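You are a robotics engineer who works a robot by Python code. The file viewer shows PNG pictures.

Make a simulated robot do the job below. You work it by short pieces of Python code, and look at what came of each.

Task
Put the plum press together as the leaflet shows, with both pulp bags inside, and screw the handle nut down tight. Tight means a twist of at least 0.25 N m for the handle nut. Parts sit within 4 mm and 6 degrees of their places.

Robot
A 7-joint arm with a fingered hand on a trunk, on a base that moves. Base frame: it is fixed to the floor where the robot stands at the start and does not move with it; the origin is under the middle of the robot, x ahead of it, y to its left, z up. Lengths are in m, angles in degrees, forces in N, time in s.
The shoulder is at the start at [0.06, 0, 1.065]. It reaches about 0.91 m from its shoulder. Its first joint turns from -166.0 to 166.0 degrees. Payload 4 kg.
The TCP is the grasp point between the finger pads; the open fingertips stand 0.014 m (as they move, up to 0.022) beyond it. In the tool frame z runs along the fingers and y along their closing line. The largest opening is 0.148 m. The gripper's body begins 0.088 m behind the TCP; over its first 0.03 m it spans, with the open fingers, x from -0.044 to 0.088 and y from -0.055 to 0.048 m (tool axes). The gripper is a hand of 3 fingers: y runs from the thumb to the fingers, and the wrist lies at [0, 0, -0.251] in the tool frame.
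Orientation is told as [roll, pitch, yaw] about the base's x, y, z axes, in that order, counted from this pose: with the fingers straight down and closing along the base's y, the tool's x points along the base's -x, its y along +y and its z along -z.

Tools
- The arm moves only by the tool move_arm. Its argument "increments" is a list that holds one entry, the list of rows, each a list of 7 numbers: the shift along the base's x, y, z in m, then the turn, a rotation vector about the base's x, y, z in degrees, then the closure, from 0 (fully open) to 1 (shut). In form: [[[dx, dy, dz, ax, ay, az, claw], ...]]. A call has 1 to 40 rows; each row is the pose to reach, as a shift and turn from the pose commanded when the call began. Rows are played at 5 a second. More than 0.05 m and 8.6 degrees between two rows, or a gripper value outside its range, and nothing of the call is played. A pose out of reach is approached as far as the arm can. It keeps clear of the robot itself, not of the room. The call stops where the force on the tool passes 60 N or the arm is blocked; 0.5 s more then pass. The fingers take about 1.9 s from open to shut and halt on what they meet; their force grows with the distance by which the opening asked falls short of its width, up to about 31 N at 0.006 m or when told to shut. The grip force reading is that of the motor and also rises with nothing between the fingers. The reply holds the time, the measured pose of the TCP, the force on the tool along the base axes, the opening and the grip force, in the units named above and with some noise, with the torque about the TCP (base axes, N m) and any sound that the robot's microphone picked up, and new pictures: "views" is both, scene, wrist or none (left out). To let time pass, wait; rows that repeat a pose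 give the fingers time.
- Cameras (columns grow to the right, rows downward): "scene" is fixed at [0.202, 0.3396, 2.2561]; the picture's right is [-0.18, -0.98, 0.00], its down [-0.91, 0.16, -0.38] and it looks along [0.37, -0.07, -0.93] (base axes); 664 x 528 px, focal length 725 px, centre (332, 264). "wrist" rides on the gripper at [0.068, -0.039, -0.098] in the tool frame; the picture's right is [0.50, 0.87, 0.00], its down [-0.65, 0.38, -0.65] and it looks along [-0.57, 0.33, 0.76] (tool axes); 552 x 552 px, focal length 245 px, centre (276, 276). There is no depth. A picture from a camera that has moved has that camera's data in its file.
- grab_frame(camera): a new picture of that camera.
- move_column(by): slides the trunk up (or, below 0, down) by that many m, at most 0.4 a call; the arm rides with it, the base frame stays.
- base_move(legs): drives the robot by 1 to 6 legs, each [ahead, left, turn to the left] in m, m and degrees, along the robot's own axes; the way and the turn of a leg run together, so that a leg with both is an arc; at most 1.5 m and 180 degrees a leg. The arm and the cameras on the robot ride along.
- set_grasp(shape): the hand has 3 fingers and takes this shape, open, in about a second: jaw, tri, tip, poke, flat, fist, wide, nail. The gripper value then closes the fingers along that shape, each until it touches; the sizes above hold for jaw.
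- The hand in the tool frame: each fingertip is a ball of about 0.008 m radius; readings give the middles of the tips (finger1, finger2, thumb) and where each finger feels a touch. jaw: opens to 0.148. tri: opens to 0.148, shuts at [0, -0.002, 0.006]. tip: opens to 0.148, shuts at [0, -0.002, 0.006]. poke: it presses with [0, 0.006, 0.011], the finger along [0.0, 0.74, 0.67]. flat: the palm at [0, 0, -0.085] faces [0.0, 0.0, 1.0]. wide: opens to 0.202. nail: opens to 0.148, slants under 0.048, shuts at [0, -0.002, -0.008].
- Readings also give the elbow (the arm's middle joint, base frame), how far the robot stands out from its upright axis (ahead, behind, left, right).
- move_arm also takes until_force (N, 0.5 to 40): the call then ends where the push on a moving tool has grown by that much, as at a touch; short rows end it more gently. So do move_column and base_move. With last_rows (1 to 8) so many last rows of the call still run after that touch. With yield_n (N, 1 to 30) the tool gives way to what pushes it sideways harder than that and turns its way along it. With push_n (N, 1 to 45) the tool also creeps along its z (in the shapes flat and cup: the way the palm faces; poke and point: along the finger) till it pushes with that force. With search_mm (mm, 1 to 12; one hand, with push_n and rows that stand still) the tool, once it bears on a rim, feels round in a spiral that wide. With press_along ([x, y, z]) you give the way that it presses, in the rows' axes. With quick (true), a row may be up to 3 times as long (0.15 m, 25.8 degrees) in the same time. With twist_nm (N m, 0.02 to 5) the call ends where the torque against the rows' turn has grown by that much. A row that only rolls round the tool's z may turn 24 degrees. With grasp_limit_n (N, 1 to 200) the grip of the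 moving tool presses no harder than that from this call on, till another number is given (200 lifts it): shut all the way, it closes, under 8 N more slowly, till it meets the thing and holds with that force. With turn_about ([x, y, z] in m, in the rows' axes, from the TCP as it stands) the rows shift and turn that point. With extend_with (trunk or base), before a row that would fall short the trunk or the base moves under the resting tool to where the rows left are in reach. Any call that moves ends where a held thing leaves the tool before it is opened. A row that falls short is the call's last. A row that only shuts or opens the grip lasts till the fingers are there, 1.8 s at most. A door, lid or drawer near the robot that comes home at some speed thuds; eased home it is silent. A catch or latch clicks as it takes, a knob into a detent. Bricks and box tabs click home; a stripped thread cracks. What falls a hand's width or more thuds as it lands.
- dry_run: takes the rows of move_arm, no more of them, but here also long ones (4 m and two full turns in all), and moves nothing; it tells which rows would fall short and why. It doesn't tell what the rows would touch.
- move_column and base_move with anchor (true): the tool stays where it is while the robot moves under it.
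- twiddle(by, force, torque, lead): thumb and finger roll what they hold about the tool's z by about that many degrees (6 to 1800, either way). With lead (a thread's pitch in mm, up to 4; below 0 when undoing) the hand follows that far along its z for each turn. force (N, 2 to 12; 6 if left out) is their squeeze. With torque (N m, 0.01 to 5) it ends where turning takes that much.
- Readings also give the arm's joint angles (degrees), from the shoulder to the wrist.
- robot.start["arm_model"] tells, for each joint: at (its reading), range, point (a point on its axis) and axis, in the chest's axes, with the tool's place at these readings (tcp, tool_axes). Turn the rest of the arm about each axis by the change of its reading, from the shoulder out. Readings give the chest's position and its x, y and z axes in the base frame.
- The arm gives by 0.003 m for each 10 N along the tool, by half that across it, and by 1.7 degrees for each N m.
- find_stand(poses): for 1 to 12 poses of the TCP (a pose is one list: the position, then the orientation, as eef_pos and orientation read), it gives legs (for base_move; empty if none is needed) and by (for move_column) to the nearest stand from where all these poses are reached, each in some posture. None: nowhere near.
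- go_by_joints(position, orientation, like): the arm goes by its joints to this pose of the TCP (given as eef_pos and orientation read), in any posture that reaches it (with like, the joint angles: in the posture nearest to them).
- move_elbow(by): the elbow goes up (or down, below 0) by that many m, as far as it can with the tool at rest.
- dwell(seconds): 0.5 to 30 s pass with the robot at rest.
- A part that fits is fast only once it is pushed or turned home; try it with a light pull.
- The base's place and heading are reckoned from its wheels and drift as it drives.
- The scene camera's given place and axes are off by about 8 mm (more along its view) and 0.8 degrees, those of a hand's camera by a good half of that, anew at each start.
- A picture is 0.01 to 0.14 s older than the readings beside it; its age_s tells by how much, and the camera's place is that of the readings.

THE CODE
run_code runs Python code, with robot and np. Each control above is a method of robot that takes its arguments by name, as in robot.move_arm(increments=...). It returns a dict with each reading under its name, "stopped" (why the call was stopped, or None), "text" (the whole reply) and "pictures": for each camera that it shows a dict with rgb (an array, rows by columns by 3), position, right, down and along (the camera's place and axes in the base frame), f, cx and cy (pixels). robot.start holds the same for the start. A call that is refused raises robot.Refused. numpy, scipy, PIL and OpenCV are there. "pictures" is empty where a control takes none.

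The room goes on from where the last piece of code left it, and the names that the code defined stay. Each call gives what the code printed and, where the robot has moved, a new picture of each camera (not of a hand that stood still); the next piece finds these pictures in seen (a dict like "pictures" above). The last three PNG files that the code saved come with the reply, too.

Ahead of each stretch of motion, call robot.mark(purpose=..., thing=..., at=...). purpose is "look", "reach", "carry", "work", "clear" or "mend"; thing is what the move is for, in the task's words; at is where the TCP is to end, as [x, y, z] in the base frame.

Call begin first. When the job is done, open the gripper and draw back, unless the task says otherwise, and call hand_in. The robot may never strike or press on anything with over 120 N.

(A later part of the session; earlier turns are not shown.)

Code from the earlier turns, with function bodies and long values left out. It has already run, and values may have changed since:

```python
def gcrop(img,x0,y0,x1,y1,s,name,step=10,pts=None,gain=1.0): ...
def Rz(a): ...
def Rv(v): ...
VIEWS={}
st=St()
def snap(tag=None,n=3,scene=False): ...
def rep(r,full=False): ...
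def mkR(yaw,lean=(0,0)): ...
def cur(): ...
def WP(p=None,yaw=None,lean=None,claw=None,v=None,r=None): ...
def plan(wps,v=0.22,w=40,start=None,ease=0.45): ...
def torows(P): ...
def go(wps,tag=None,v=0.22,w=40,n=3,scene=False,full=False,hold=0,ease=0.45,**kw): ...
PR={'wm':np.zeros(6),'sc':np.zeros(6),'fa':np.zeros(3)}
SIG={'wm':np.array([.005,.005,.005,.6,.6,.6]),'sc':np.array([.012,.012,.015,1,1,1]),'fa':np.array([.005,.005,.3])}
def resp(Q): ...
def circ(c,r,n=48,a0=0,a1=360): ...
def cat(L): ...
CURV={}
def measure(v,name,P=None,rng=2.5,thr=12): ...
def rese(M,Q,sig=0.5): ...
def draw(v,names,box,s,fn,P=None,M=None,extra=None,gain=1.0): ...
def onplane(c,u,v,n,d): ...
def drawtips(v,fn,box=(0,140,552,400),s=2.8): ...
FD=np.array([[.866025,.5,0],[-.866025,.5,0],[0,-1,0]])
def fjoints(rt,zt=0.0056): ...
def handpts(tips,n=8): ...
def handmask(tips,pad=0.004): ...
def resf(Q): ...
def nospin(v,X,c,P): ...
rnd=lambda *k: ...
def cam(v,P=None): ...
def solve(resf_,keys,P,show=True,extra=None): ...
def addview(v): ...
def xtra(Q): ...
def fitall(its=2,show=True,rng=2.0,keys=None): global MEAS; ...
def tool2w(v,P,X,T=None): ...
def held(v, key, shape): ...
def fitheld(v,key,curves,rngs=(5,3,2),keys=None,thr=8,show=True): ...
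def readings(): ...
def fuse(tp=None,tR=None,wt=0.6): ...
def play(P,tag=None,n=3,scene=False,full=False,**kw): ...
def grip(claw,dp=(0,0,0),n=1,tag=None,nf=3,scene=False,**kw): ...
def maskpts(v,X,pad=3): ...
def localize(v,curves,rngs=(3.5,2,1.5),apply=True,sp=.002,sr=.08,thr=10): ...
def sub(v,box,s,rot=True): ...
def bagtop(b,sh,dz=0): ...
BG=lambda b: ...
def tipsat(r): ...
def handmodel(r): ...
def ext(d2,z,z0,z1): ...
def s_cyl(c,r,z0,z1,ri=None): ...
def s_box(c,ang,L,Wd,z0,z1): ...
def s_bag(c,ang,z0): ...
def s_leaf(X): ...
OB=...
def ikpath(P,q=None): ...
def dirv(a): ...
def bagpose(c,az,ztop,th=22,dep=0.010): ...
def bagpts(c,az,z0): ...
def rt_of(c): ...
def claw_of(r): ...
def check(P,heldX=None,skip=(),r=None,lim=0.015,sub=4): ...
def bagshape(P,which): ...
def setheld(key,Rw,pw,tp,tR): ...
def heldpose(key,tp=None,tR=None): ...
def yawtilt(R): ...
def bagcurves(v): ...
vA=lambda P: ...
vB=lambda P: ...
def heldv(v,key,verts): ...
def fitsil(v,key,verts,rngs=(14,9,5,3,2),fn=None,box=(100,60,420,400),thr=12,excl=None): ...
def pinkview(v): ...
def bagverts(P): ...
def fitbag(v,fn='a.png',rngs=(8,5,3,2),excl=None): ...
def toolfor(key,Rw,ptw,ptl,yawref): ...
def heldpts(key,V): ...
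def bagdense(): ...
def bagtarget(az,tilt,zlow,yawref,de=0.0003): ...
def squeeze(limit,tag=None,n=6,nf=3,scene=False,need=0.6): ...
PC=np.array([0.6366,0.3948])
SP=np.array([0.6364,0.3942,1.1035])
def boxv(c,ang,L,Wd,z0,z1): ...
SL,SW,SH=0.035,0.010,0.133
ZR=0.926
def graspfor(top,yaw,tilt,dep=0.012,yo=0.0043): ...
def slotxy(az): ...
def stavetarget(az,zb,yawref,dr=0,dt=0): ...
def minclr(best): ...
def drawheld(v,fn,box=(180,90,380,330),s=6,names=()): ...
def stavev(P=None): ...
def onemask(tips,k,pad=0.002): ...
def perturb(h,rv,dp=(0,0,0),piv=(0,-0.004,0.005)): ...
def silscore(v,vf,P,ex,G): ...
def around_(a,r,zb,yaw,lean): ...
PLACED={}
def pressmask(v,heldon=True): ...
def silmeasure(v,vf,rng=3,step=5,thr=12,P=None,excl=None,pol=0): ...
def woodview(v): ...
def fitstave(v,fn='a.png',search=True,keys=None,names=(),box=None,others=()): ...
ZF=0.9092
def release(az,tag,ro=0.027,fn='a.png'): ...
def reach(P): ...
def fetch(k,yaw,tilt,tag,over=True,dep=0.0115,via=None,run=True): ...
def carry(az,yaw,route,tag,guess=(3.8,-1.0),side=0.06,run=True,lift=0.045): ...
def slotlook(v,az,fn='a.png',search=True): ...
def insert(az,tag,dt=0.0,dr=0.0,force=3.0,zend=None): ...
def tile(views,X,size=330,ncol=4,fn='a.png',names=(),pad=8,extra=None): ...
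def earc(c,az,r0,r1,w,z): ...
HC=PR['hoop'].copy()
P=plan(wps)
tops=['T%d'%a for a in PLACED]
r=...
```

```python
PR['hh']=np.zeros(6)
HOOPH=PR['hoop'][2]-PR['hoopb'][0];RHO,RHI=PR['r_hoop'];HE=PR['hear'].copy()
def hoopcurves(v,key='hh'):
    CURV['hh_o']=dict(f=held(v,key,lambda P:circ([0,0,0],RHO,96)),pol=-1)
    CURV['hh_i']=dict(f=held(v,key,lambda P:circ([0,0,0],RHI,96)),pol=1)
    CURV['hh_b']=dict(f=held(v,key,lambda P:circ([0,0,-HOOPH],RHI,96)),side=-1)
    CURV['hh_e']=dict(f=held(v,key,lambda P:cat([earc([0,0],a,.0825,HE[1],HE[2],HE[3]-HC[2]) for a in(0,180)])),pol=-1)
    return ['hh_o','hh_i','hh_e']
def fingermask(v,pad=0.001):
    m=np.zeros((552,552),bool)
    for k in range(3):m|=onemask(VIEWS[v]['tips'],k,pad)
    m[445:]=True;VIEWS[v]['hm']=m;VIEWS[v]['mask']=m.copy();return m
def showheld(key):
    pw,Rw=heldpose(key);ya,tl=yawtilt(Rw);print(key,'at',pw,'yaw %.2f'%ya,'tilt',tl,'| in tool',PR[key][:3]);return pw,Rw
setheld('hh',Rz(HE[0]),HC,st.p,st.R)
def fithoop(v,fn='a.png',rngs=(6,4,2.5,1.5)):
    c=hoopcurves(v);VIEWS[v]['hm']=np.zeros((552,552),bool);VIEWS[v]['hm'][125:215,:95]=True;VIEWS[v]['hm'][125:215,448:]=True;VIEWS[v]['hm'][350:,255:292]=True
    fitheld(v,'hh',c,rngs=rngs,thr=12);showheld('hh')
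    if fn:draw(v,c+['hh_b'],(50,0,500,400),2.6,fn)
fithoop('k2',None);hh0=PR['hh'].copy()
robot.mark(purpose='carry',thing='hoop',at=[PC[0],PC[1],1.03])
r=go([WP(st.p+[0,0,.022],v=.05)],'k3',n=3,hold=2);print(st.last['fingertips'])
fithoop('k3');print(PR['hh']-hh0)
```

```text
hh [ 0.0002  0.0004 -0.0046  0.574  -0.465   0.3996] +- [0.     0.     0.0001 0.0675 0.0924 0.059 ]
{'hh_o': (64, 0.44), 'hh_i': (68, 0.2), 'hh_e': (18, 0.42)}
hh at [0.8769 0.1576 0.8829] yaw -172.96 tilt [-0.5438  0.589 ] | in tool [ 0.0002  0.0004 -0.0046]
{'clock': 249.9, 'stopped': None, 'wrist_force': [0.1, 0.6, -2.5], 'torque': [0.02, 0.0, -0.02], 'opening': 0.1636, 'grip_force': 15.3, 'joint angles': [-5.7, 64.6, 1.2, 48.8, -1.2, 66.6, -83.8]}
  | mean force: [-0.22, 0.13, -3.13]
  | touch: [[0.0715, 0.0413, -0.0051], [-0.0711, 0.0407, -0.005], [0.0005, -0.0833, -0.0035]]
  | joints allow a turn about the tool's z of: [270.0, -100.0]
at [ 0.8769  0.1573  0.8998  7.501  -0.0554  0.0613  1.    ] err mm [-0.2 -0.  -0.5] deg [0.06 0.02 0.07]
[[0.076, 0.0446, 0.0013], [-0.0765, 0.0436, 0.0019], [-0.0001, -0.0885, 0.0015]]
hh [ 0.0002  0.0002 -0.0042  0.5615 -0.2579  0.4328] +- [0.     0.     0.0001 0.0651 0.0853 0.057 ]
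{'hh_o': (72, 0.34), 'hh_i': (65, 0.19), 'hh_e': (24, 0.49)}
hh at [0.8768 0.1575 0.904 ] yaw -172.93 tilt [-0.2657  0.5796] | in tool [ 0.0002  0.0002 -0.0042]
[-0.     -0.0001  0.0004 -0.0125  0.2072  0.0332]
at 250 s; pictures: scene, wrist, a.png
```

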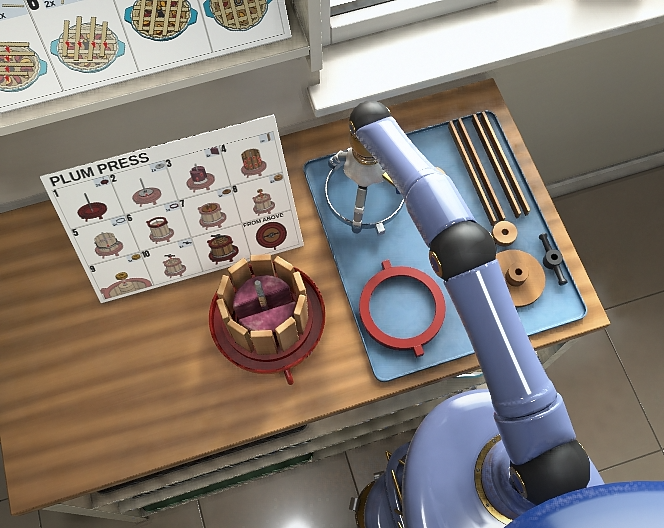

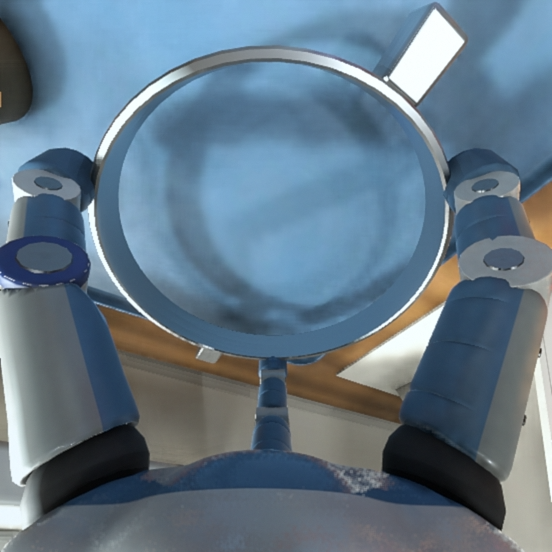

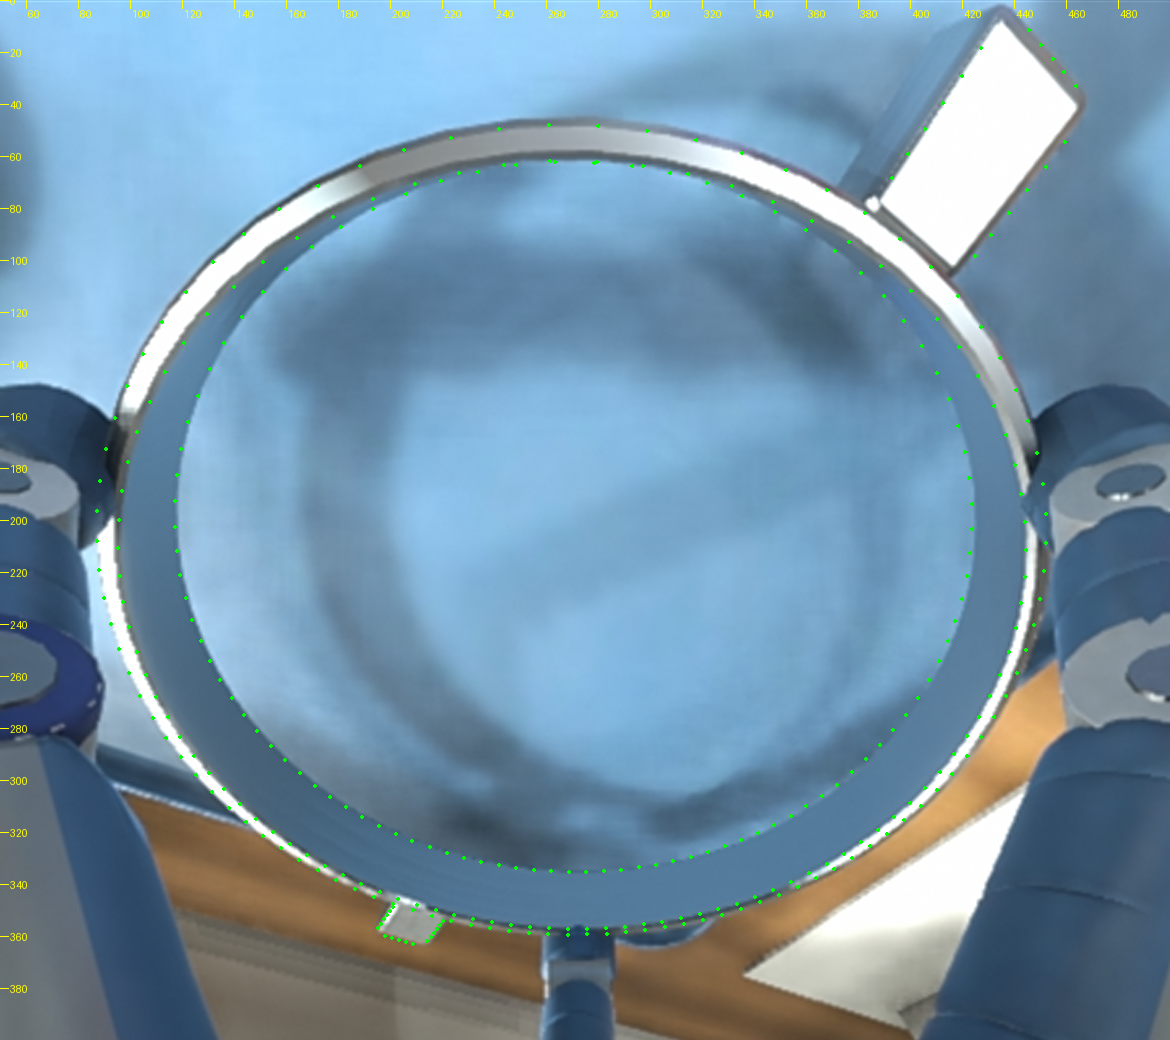

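```python
def tipsat(r): return FD*r+[0,0,.0058-max(0,r-.082)*.64]
PR['hh'][3:5]-=hh0[3:5]*0.7   # it lay level on the tray: most of that tilt is the fit's bias
HX=np.concatenate([circ([0,0,z],r_,60)[0] for z in(0,-HOOPH) for r_ in(RHO,RHI)]+[boxv(dirv(a)*.0915,a,.0195,.015,-.0165,-.0017) for a in(0,180)])
del OB['hoop']
ZT=ZF+SH
def hooptarget(zb,dxy=(0,0)): return toolfor('hh',Rz(280.25),np.r_[PC+dxy,zb],np.array([0,0,-HOOPH]),100)
fp,fy,fl=hooptarget(ZT+0.006);print(fp,fy,fl,ZT)
p=st.p.copy()
wps=[WP(p+[-.02,0,.06],12,v=.14,r=.04),WP(np.r_[PC+np.array([.115,-.15]),1.128],52,v=.18,r=.06),WP(np.r_[fp[:2],1.137],fy,fl,v=.17,r=.03),WP(fp+[0,0,.02],v=.09,r=.01),WP(fp,v=.04)]
P=plan(wps);best=check(P,heldpts('hh',HX),r=.0887,lim=.03);print(reach(P));rr=robot.dry_run(increments=[torows(P[:40])])['text'].split('\n')[0];print(rr)
if minclr(best)>0.004 and 'every row' in rr:
    r=play(P,'k4',n=5,scene=True);print(st.last['fingertips']);fithoop('k4')
```

```text
[0.6368 0.395  1.0626] 100.68282936622846 [0.0375 0.1693] 1.0422
clear: {'tray/held': (25.5, 0.0), 'leaf/f2': (19.3, 5.25), 'leaf/held': (26.3, 6.25), 'spindle/f2': (26.8, 12.25), 'spindle/held': (14.4, 12.0), 't64/held': (6.5, 21.0), 't100/f2': (24.7, 21.0), 't100/held': (6.5, 21.0), 't136/f2': (14.9, 21.0), 't136/held': (6.5, 21.0), 't172/held': (6.5, 21.0), 't28/th': (14.4, 21.0), 't28/held': (6.5, 21.0), 't352/th': (14.8, 21.0), 't352/held': (6.5, 21.0), 't316/held': (6.5, 21.0), 't280/f1': (23.6, 21.0), 't280/held': (6.5, 21.0), 't244/f1': (14.5, 21.0), 't244/held': (6.5, 21.0), 't208/held': (6.5, 21.0)} rows 22
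0.6305024438131352
every row is in reach
{'clock': 254.8, 'stopped': None, 'wrist_force': [-0.7, -0.3, -3.5], 'torque': [0.02, -0.04, 0.01], 'opening': 0.1635, 'grip_force': 14.8, 'joint angles': [-25.1, 35.4, 20.9, 76.6, -12.5, 70.1, -137.2]}
  | touch: [[0.0716, 0.0404, -0.0039], [-0.0708, 0.0418, -0.0042], [0.0002, -0.0832, -0.0048]]
  | joints allow a turn about the tool's z of: [350.0, -60.0]
at [  0.6373   0.3949   1.0621 100.8068   0.1618   0.0431   1.    ] err mm [ 0.5 -0.1 -0.4] deg [ 0.12  0.12 -0.13]
[[0.076, 0.0446, 0.0013], [-0.0765, 0.0436, 0.0016], [0.0002, -0.0889, 0.0008]]
hh [-0.0005 -0.0003 -0.0037 -0.3618  0.4361 -0.6883] +- [0.     0.0001 0.0001 0.0729 0.0771 0.0495]
{'hh_o': (46, 0.58), 'hh_i': (62, 0.37), 'hh_e': (23, 0.13)}
hh at [0.6375 0.3955 1.0659] yaw -78.50 tilt [0.3137 0.336 ] | in tool [-0.0005 -0.0003 -0.0037]
at 255 s; pictures: scene, wrist, a.png
```

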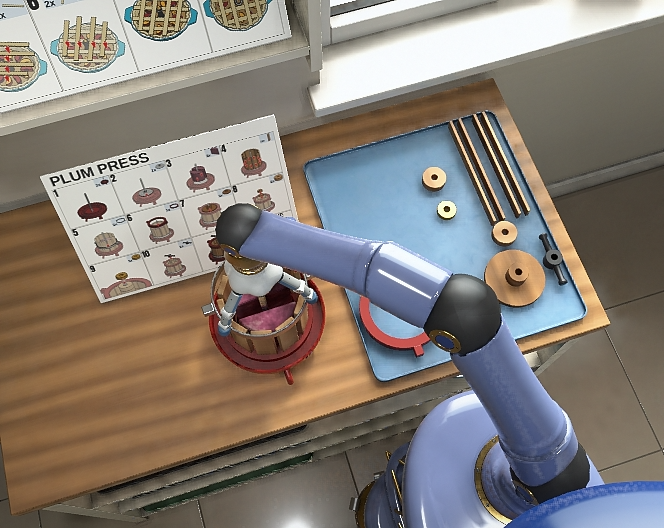

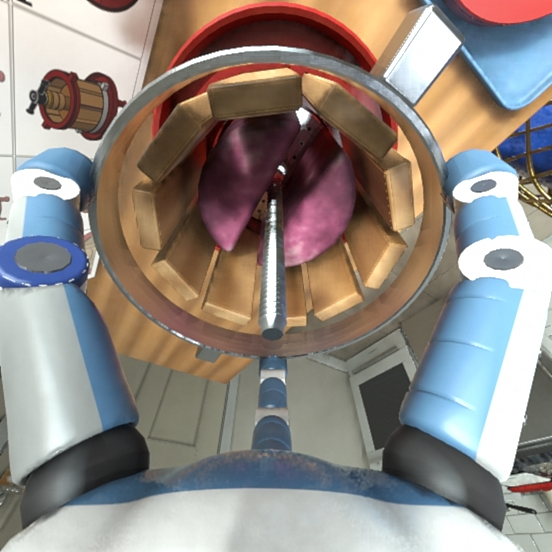

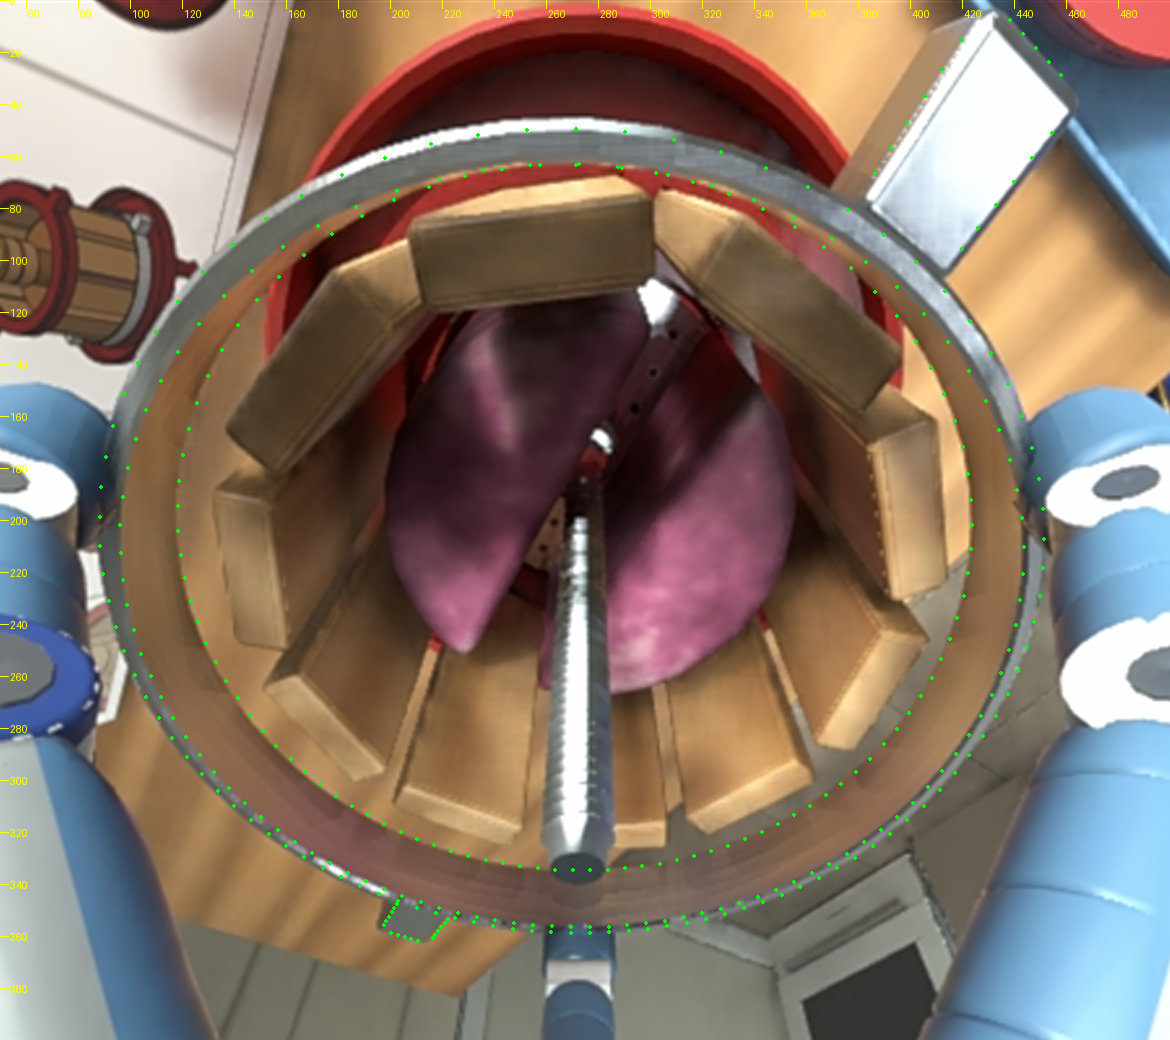

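```python
v='k4';c=hoopcurves(v)
for n in c: CURV[n]['pol']=0
PR['hh']=np.array([0.0002,0.0002,-0.004,0.1,0.0,0.0])
maskpts  # (defined earlier)
m=VIEWS[v]['hm'];m[300:345,255:292]=True
CURV['hh_o']['side']=1
fitheld(v,'hh',['hh_o','hh_i','hh_b','hh_e'],rngs=(3,2,1.5),thr=6);showheld('hh')
CURV['sptip']=dict(f=lambda P:circ(SP,0.0042,24))
VIEWS[v]['mask']=np.zeros((552,552),bool);VIEWS[v]['mask'][180:345,255:292]=True
localize(v,tops,rngs=(2.5,2,1.5),sp=.0012,thr=6)
pw,Rw=showheld('hh');b=pw-Rw[:,2]*HOOPH;print('hoop bottom centre - PC (mm)',(b[:2]-PC)*1e3,'above tops',(b[2]-ZT)*1e3)
draw(v,tops+['hh_b','hh_o','hh_i','sptip'],(80,30,470,380),4.2,'a.png')
```

```text
hh [-0.0002 -0.0002 -0.0035  0.2269  0.0963 -0.1823] +- [0.     0.     0.     0.0576 0.0569 0.0548]
{'hh_i': (91, 0.24), 'hh_b': (81, 0.21), 'hh_e': (32, 0.24)}
hh at [0.6374 0.3952 1.0656] yaw -79.01 tilt [-0.1979 -0.1102] | in tool [-0.0002 -0.0002 -0.0035]
d_k4 [ 0.0003 -0.     -0.0004  0.0164  0.016   0.017 ] +- [0.0001 0.0001 0.0001 0.0651 0.0626 0.0507]
{'T64': (21, 0.28), 'T100': (22, 0.21), 'T136': (7, 0.2), 'T172': (22, 0.14), 'T28': (21, 0.39), 'T352': (19, 0.56), 'T316': (22, 0.64), 'T280': (18, 0.93), 'T244': (22, 0.72), 'T208': (22, 0.34)}
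hh at [0.6378 0.3951 1.0652] yaw -78.99 tilt [-0.1819 -0.1267] | in tool [-0.0002 -0.0002 -0.0035]
hoop bottom centre - PC (mm) [1.2399 0.3647] above tops 4.417792167867196
at 255 s; pictures: a.png
```

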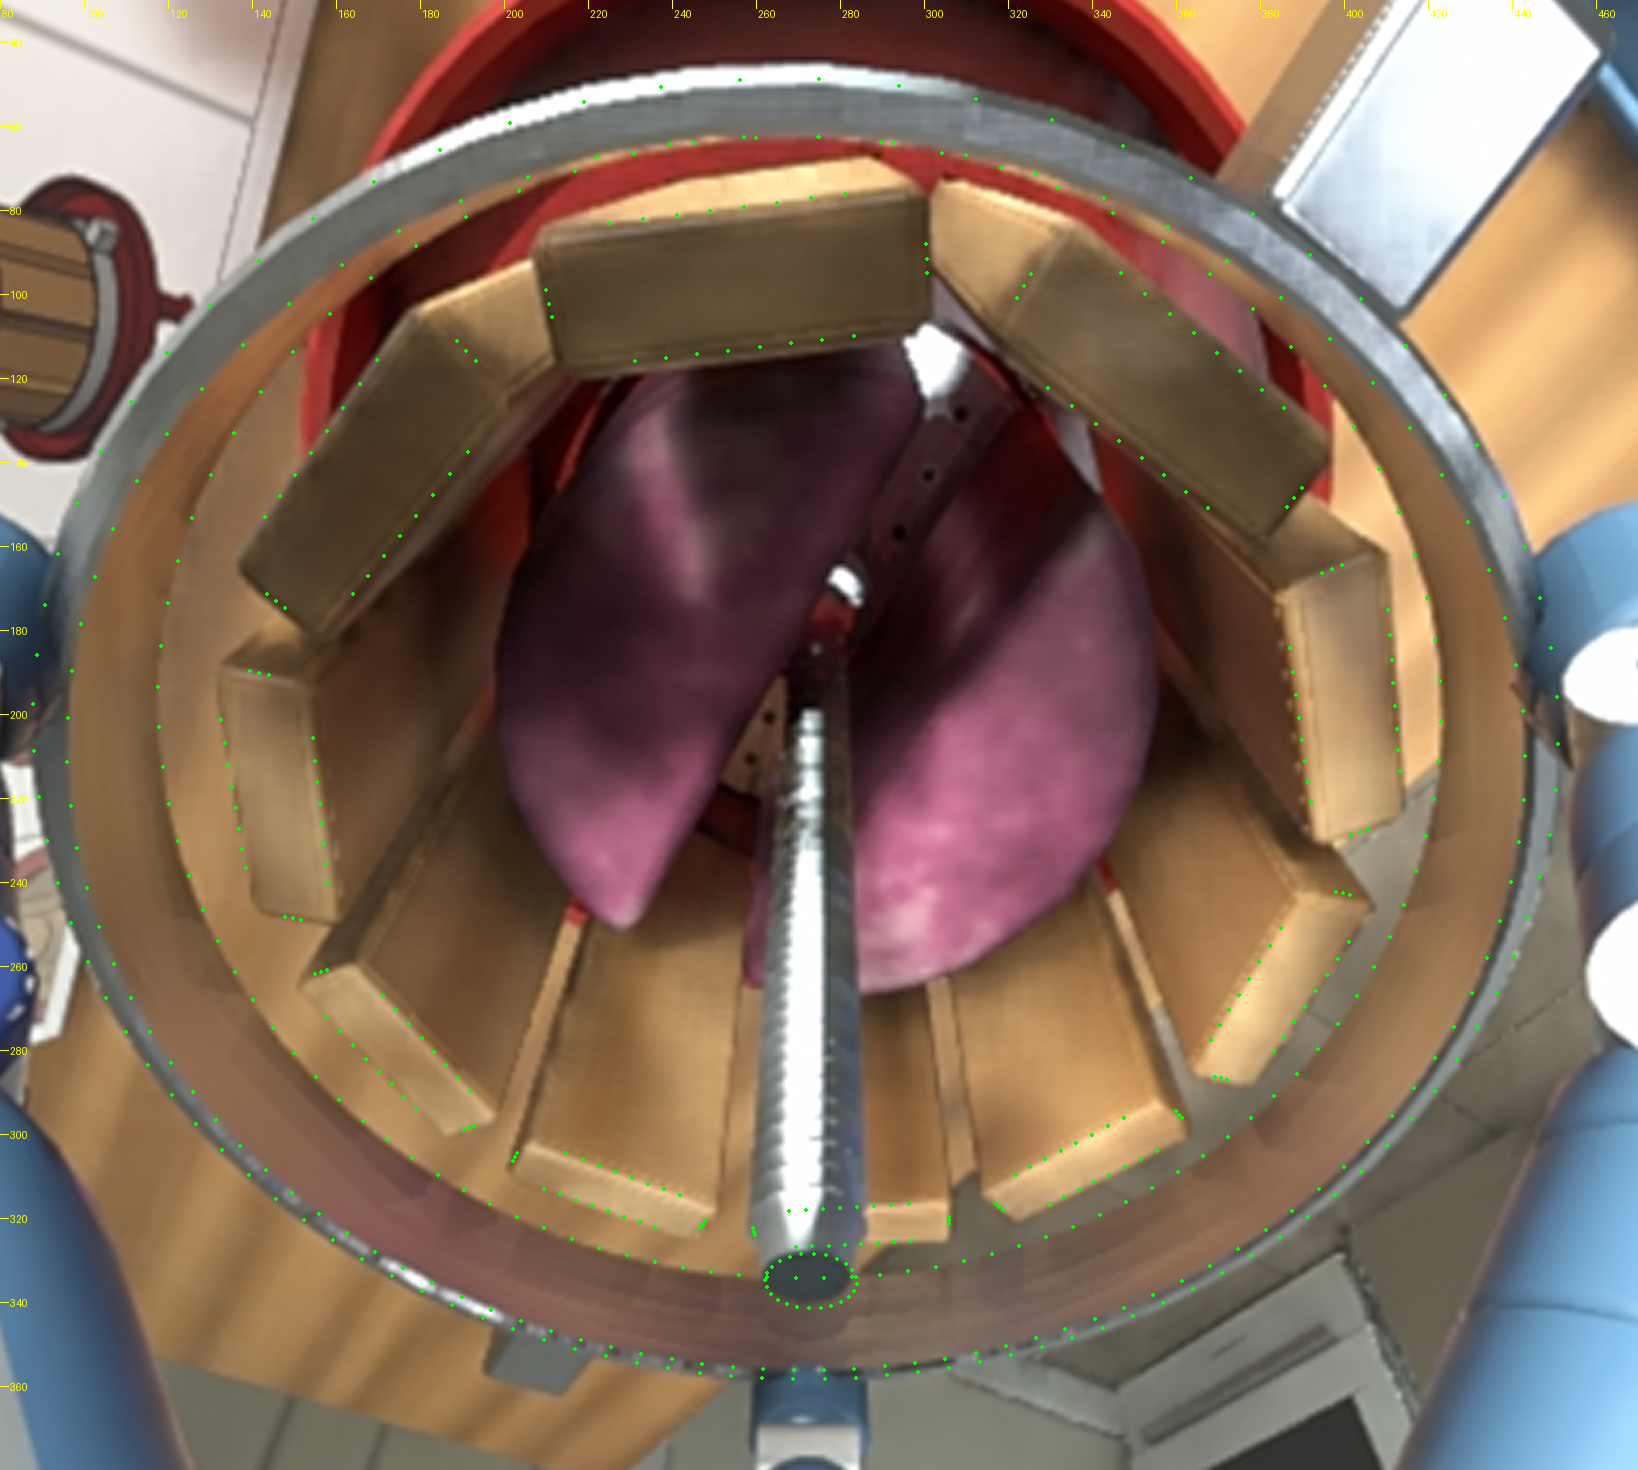

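```python
PR['hh'][3:5]*=0.5
f1,fy,fl=hooptarget(ZT+0.003);f2,_,_=hooptarget(1.0085);print(f1,f2,fy,fl)
P=plan([WP(f1,fy,fl,v=.012,r=0),WP(f2,v=.018)],ease=.2,w=8)
best=check(P,None,r=.0887)
r=play(P,'k5',n=3,scene=True,until_force=2.5);print(st.last['fingertips'])
c=hoopcurves('k5')
for n in c: CURV[n]['pol']=0
VIEWS['k5']['hm']=VIEWS['k4']['hm'].copy()
fitheld('k5','hh',['hh_i','hh_e'],rngs=(3,2,1.5),thr=6);pw,Rw=showheld('hh');print('bottom',pw[2]-HOOPH)
```

```text
[0.6365 0.3946 1.0603] [0.6365 0.3946 1.0236] 100.06768845379362 [0.0274 0.1202]
clear: {'spindle/palm': (5.6, 11.0), 't100/f2': (12.5, 11.0), 't136/f2': (-3.5, 11.0), 't28/th': (-1.9, 11.0), 't352/th': (-2.6, 11.0), 't280/f1': (12.9, 11.0), 't244/f1': (-3.3, 11.0)} rows 12
{'clock': 257.7, 'stopped': None, 'wrist_force': [-0.1, -0.8, -2.7], 'torque': [-0.04, -0.01, 0.02], 'opening': 0.1627, 'grip_force': 14.9, 'joint angles': [-25.2, 37.4, 20.5, 80.2, -13.2, 64.8, -135.8]}
  | touch: [[0.0694, 0.0414, -0.0034], [-0.0713, 0.0414, -0.0046], [0.0001, -0.0842, -0.0036]]
  | joints allow a turn about the tool's z of: [350.0, -60.0]
at [  0.6361   0.3947   1.0236 100.0972   0.0986   0.1821   1.    ] err mm [-0.3  0.1 -0. ] deg [0.03 0.07 0.06]
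[[0.0748, 0.0439, 0.002], [-0.0762, 0.0422, 0.0022], [-0.0003, -0.0897, 0.0017]]
hh [-0.0007 -0.0004 -0.0043  0.7385  0.8956 -0.8104] +- [0.0001 0.0001 0.0001 0.1439 0.0877 0.0601]
{'hh_i': (49, 0.57), 'hh_e': (26, 0.14)}
hh at [0.6364 0.3954 1.0279] yaw -79.10 tilt [-0.7073  0.6473] | in tool [-0.0007 -0.0004 -0.0043]
bottom 1.0093480381324507
at 258 s; pictures: scene, wrist
```

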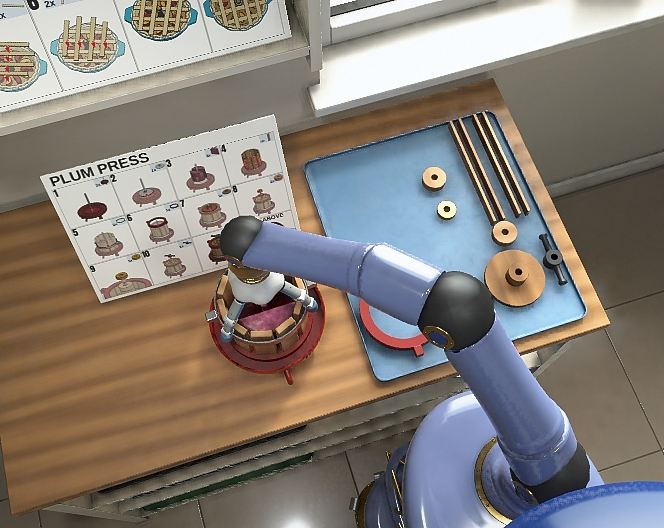

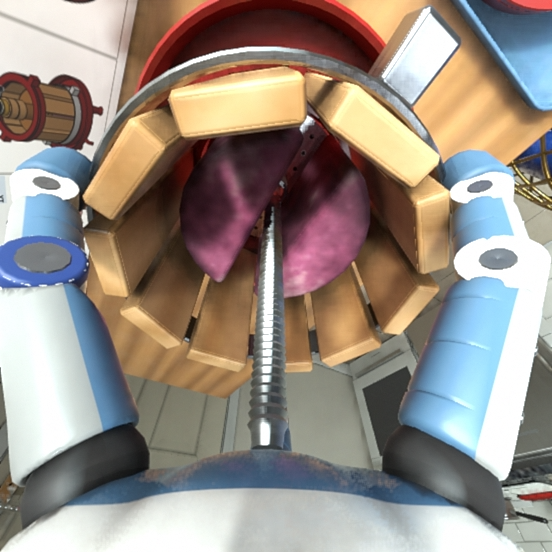

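```python
robot.mark(purpose='clear',thing='hoop',at=[PC[0],PC[1],1.13])
r=grip(0.10,n=3,tag='k6',nf=4,scene=True)
gcrop(VIEWS['k6_s']['rgb'],190,230,345,390,6.5,'a.png',step=20)
```

```text
{'clock': 259.2, 'stopped': None, 'wrist_force': [0.0, 0.4, -0.1], 'torque': [0.01, -0.01, -0.01], 'opening': 0.1835, 'grip_force': 0.1, 'joint angles': [-25.1, 37.4, 20.5, 80.1, -13.2, 64.8, -135.8]}
  | mean force: [0.01, 0.07, -0.79]
  | joints allow a turn about the tool's z of: [350.0, -60.0]
tips [[0.0853, 0.0492, -0.0044], [-0.0862, 0.0482, -0.0059], [-0.0001, -0.0988, -0.0063]]
at [  0.6362   0.3947   1.0237 100.1089   0.1432   0.1899   0.1   ]
at 259 s; pictures: scene, wrist, a.png
```

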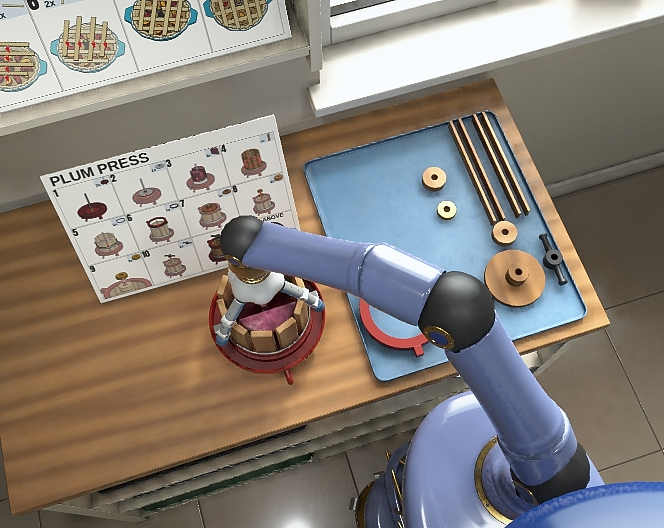

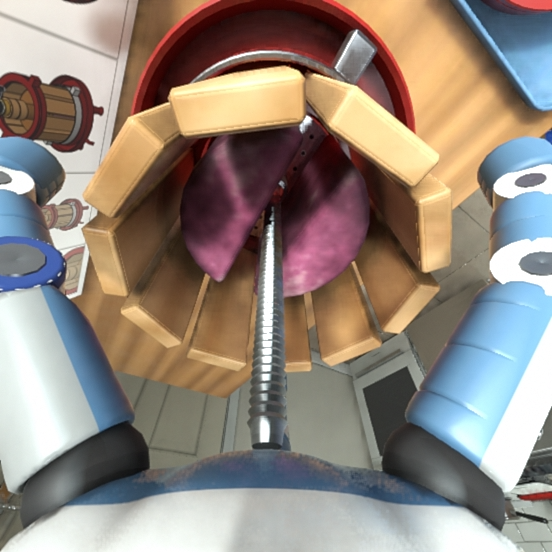

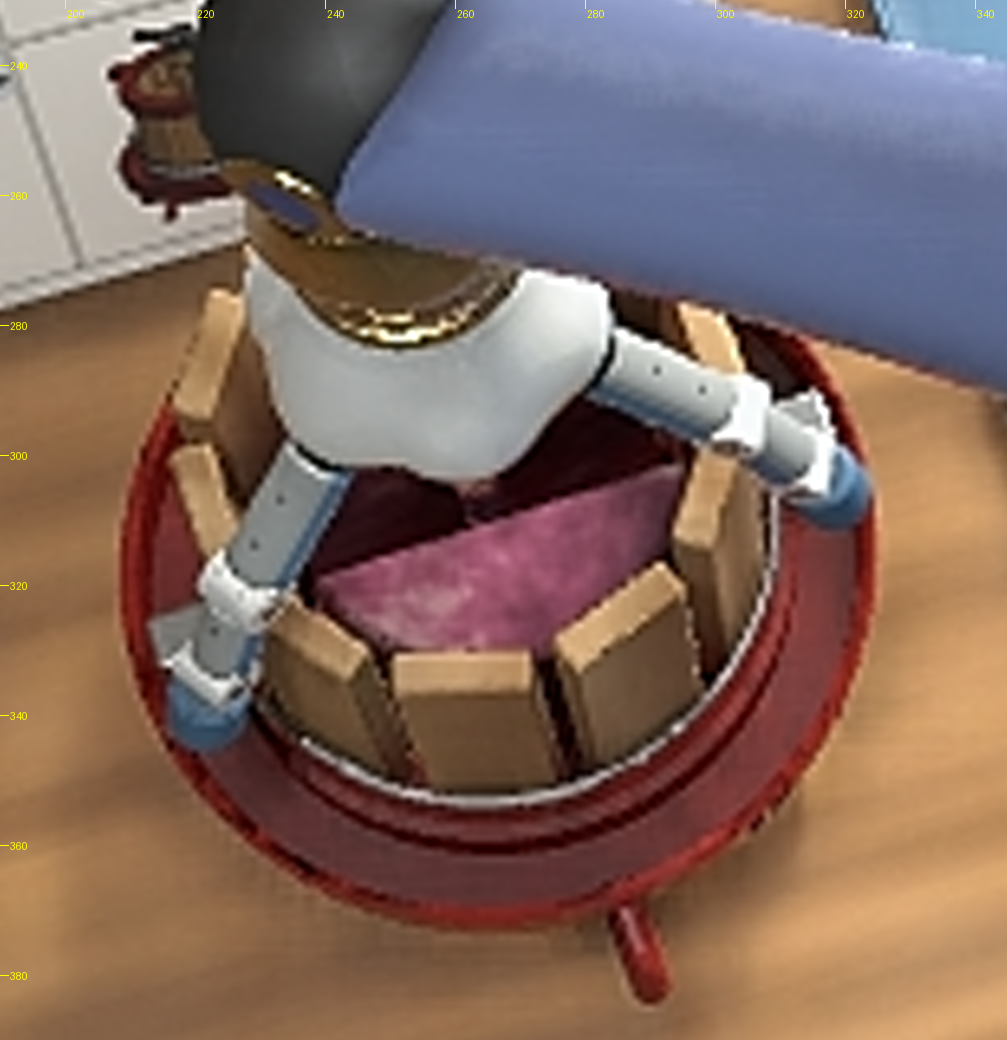

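```python
v='k6';VIEWS[v]['mask']=np.zeros((552,552),bool);VIEWS[v]['mask'][200:450,245:292]=True
localize(v,tops,rngs=(2.5,2,1.5),sp=.0012,thr=6)
PR['hs2']=np.r_[PC,ZR+HOOPH,0,0,280.25]
def hsf(shape): return lambda P:(lambda X,T,R:(X@R.T+P['hs2'][:3],T@R.T))(*shape,Rv([*P['hs2'][3:5],0])@Rz(P['hs2'][5]))
CURV['h2o']=dict(f=hsf(circ([0,0,0],RHO,96)));CURV['h2i']=dict(f=hsf(circ([0,0,0],RHI,96)))
CURV['h2e']=dict(f=hsf(cat([earc([0,0],a,.0825,HE[1],HE[2],HE[3]-HC[2]) for a in(0,180)])))
draw('k6',['h2o','h2i','h2e','rim'],(170,0,410,120),7,'a.png')
draw('k6_s',['h2o','h2e','rim'],(195,270,335,390),8,'b.png')
```

```text
d_k6 [ 0.0003 -0.0002  0.0007  0.0987 -0.0053 -0.0373] +- [0.     0.     0.     0.0465 0.0478 0.0367]
{'T64': (22, 0.29), 'T100': (22, 0.21), 'T136': (7, 0.35), 'T172': (22, 0.41), 'T28': (22, 0.52), 'T352': (14, 0.09), 'T316': (22, 0.56), 'T280': (21, 0.24), 'T244': (22, 0.73), 'T208': (22, 0.42)}
at 259 s; pictures: a.png, b.png
```

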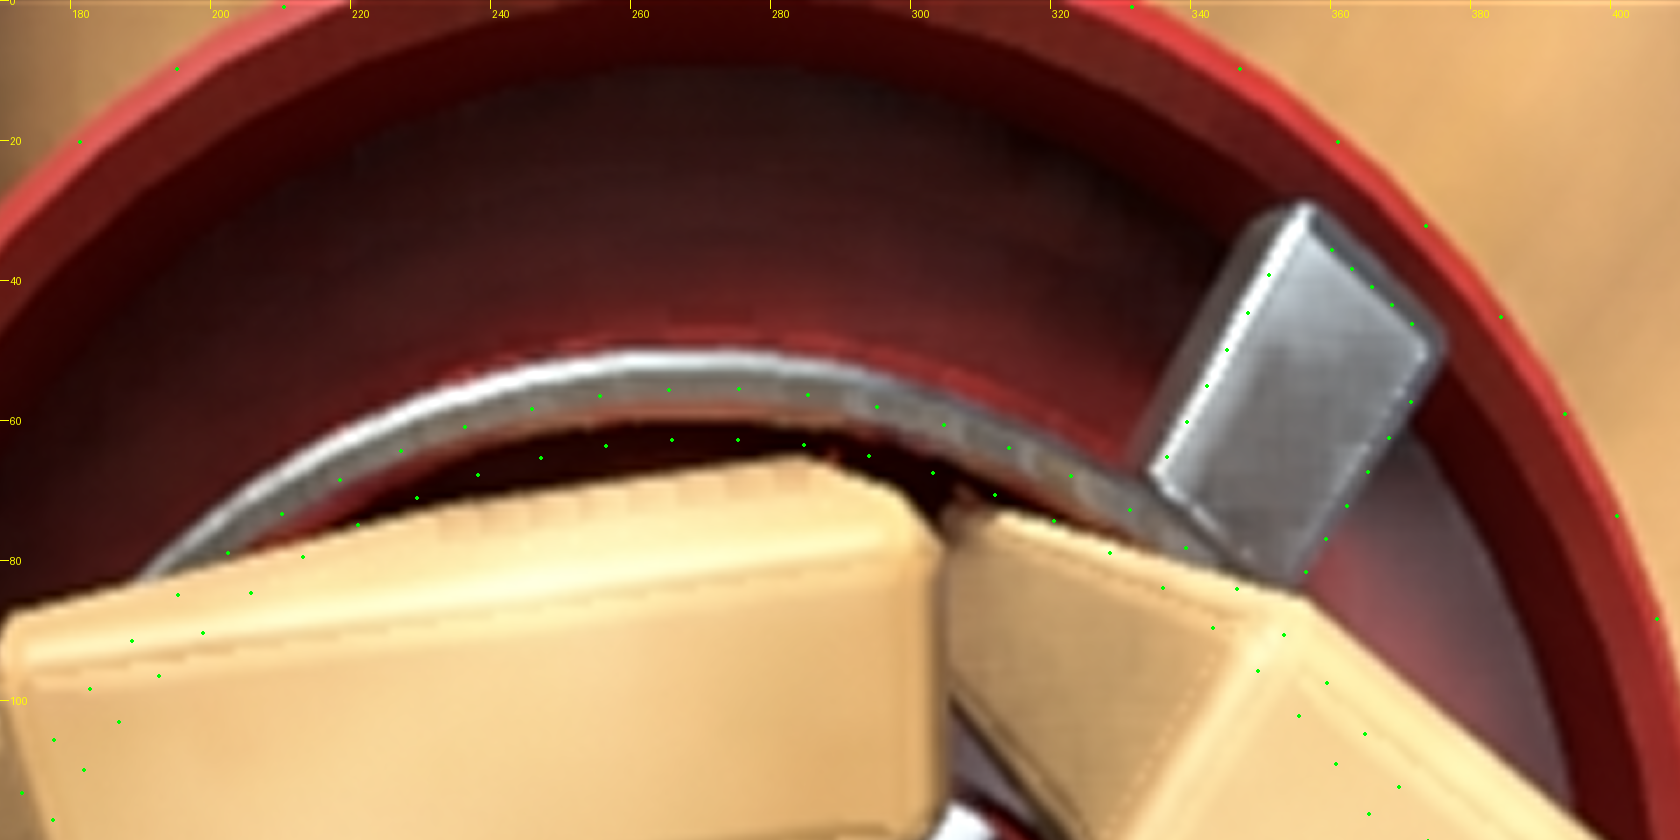

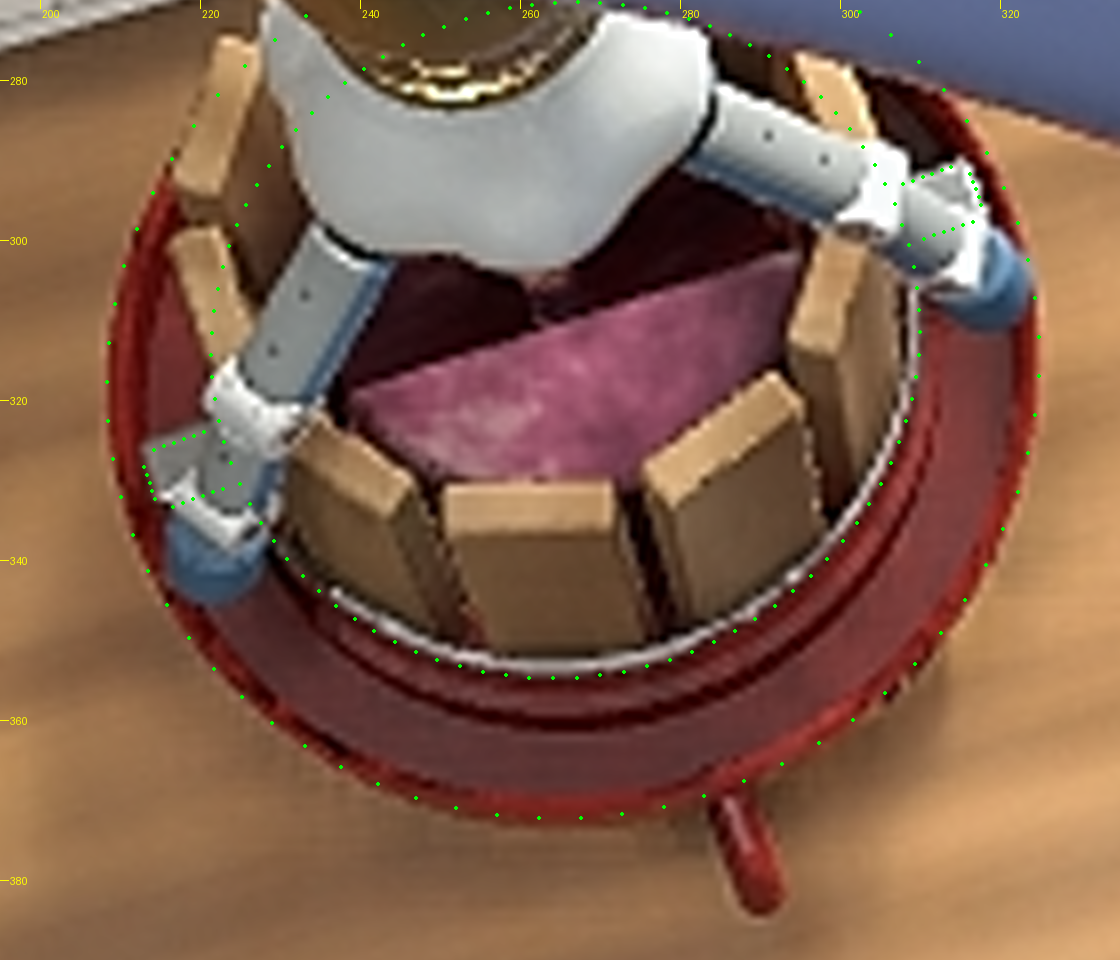

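```python
OB['hoop2']=s_cyl(PC,0.0825,ZR,ZR+HOOPH)
RC=PR['ring'].copy();RE=PR['rear'].copy();RRO,RRI=PR['r_ring'];RINGH=RC[2]-0.865
OB['ring']=s_cyl(RC,RRO,0.865,RC[2])
def rt_wide(c): return 0.109-0.104*c
p=st.p.copy();g=np.r_[RC[:2],0.8785]
wps=[WP(p+[0,0,.058],v=.12,r=.02),WP(p+[0,-.20,.058],88,claw=0.05,v=.22,r=.07),WP(g+[0,0,.07],67.16,(0,0),0.05,r=.035),WP(g,claw=0.085,v=.07)]
P=plan(wps);best=check(P,r=.100,lim=.025);best=check(P,r=.105,lim=.025);print(reach(P));rr=robot.dry_run(increments=[torows(P[:40])])['text'].split('\n')[0];print(rr)
if minclr(best)>0.002 and 'every row' in rr:
    robot.mark(purpose='reach',thing='top ring',at=g.tolist())
    r=play(P,'m0',n=3,scene=True);print(st.last['fingertips'])
```

```text
clear: {'tray/f1': (11.2, 16.0), 'spindle/palm': (11.3, 0.0), 'ring/f2': (6.1, 16.0), 't100/f2': (19.3, 0.0), 't136/f2': (8.2, 0.0), 't28/th': (8.2, 0.0), 't352/th': (7.7, 0.0), 't280/f1': (19.5, 0.0), 't244/f1': (8.5, 0.0)} rows 17
clear: {'tray/f1': (14.4, 16.0), 'spindle/palm': (11.3, 0.0), 'ring/f1': (11.4, 16.0), 't100/f2': (22.2, 0.0), 't136/f2': (12.5, 0.0), 't28/th': (12.2, 0.0), 't352/th': (11.7, 0.0), 't280/f1': (22.5, 0.0), 't244/f1': (12.7, 0.0)} rows 17
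0.5645715073381662
every row is in reach
{'clock': 263.0, 'stopped': None, 'wrist_force': [-0.6, 0.4, 0.3], 'torque': [-0.05, -0.01, 0.01], 'opening': 0.184, 'grip_force': 0.2, 'joint angles': [-5.1, 31.1, 7.6, 123.1, -8.8, 26.7, -130.5]}
  | joints allow a turn about the tool's z of: [360.0, -90.0]
at [ 0.62    0.1345  0.8783 67.0216 -0.1555  0.1696  0.085 ] err mm [-0.3 -0.  -0.2] deg [-0.14 -0.16  0.17]
[[0.0869, 0.0508, -0.0064], [-0.0872, 0.051, -0.0061], [0.0004, -0.1008, -0.0076]]
at 263 s; pictures: scene, wrist
```

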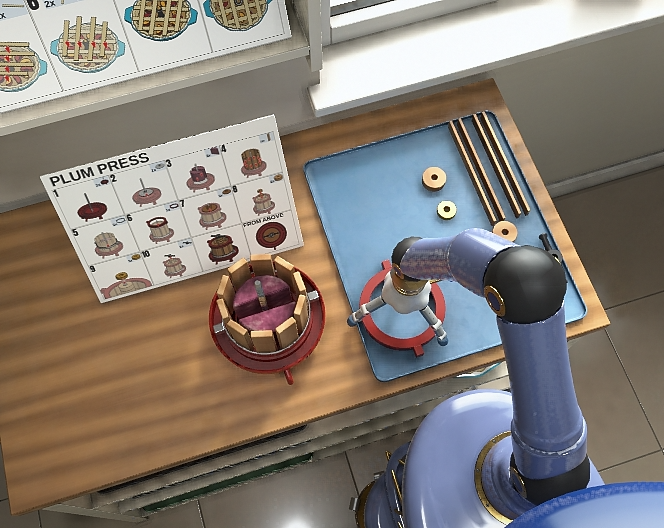

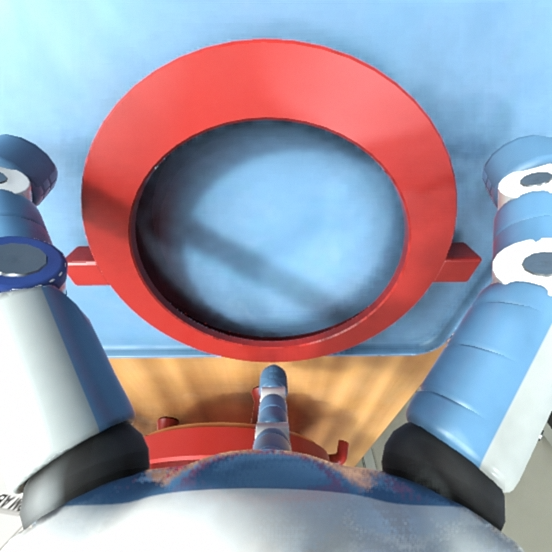

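```python
v='m0';VIEWS[v]['mask']=np.zeros((552,552),bool);VIEWS[v]['mask'][235:300,:70]=True
CURV['ring_o']=dict(f=lambda P:circ(P['ring'],P['r_ring'][0],96));CURV['ring_i']=dict(f=lambda P:circ(P['ring'],P['r_ring'][1],96))
PR['d_m0']=np.zeros(6);SIG['d_m0']=np.array([.0008]*3+[.08]*3)
for g_ in(4,2.5,1.5):
    M=[measure(u,n,rng=g_,thr=12) for u in ['m0','w2','w3','i8','r8','j8'] for n in('rear_n','rear_f','ring_o','ring_i')];M=[m for m in M if m['ok'].any()]
    solve(lambda Q:rese(M,Q,max(.6,g_/3)),['rear','ring','r_ring','d_m0'],PR,show=g_==1.5)
localize(v,['rear_n','rear_f','ring_o','ring_i'],sp=.001)
draw(v,['rear_n','rear_f','ring_o','ring_i'],(50,20,500,380),3,'a.png')
VIEWS['m0_s']['mask']=None
draw('m0_s',['h2e','h2o'],(195,240,335,390),7,'b.png');print(st.p,PR['ring'])
```

```text
rear [187.4687   0.1007   0.0146   0.8845] +- [0.0645 0.0001 0.0001 0.0001]
ring [0.6206 0.1344 0.8842] +- [0.     0.     0.0001]
r_ring [0.0833 0.0651] +- [0. 0.]
d_m0 [-0.0001  0.0006  0.0008 -0.0357  0.0618 -0.048 ] +- [0.0001 0.0001 0.0001 0.0549 0.0494 0.0635]
d_m0 [-0.0001  0.0006  0.0008 -0.0358  0.0627 -0.0475] +- [0.     0.     0.     0.0509 0.047  0.0528]
{'rear_n': (17, 0.13), 'rear_f': (11, 0.2), 'ring_o': (92, 0.29), 'ring_i': (96, 0.56)}
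[0.6199 0.135  0.8791] [0.6206 0.1344 0.8842]
at 263 s; pictures: a.png, b.png
```

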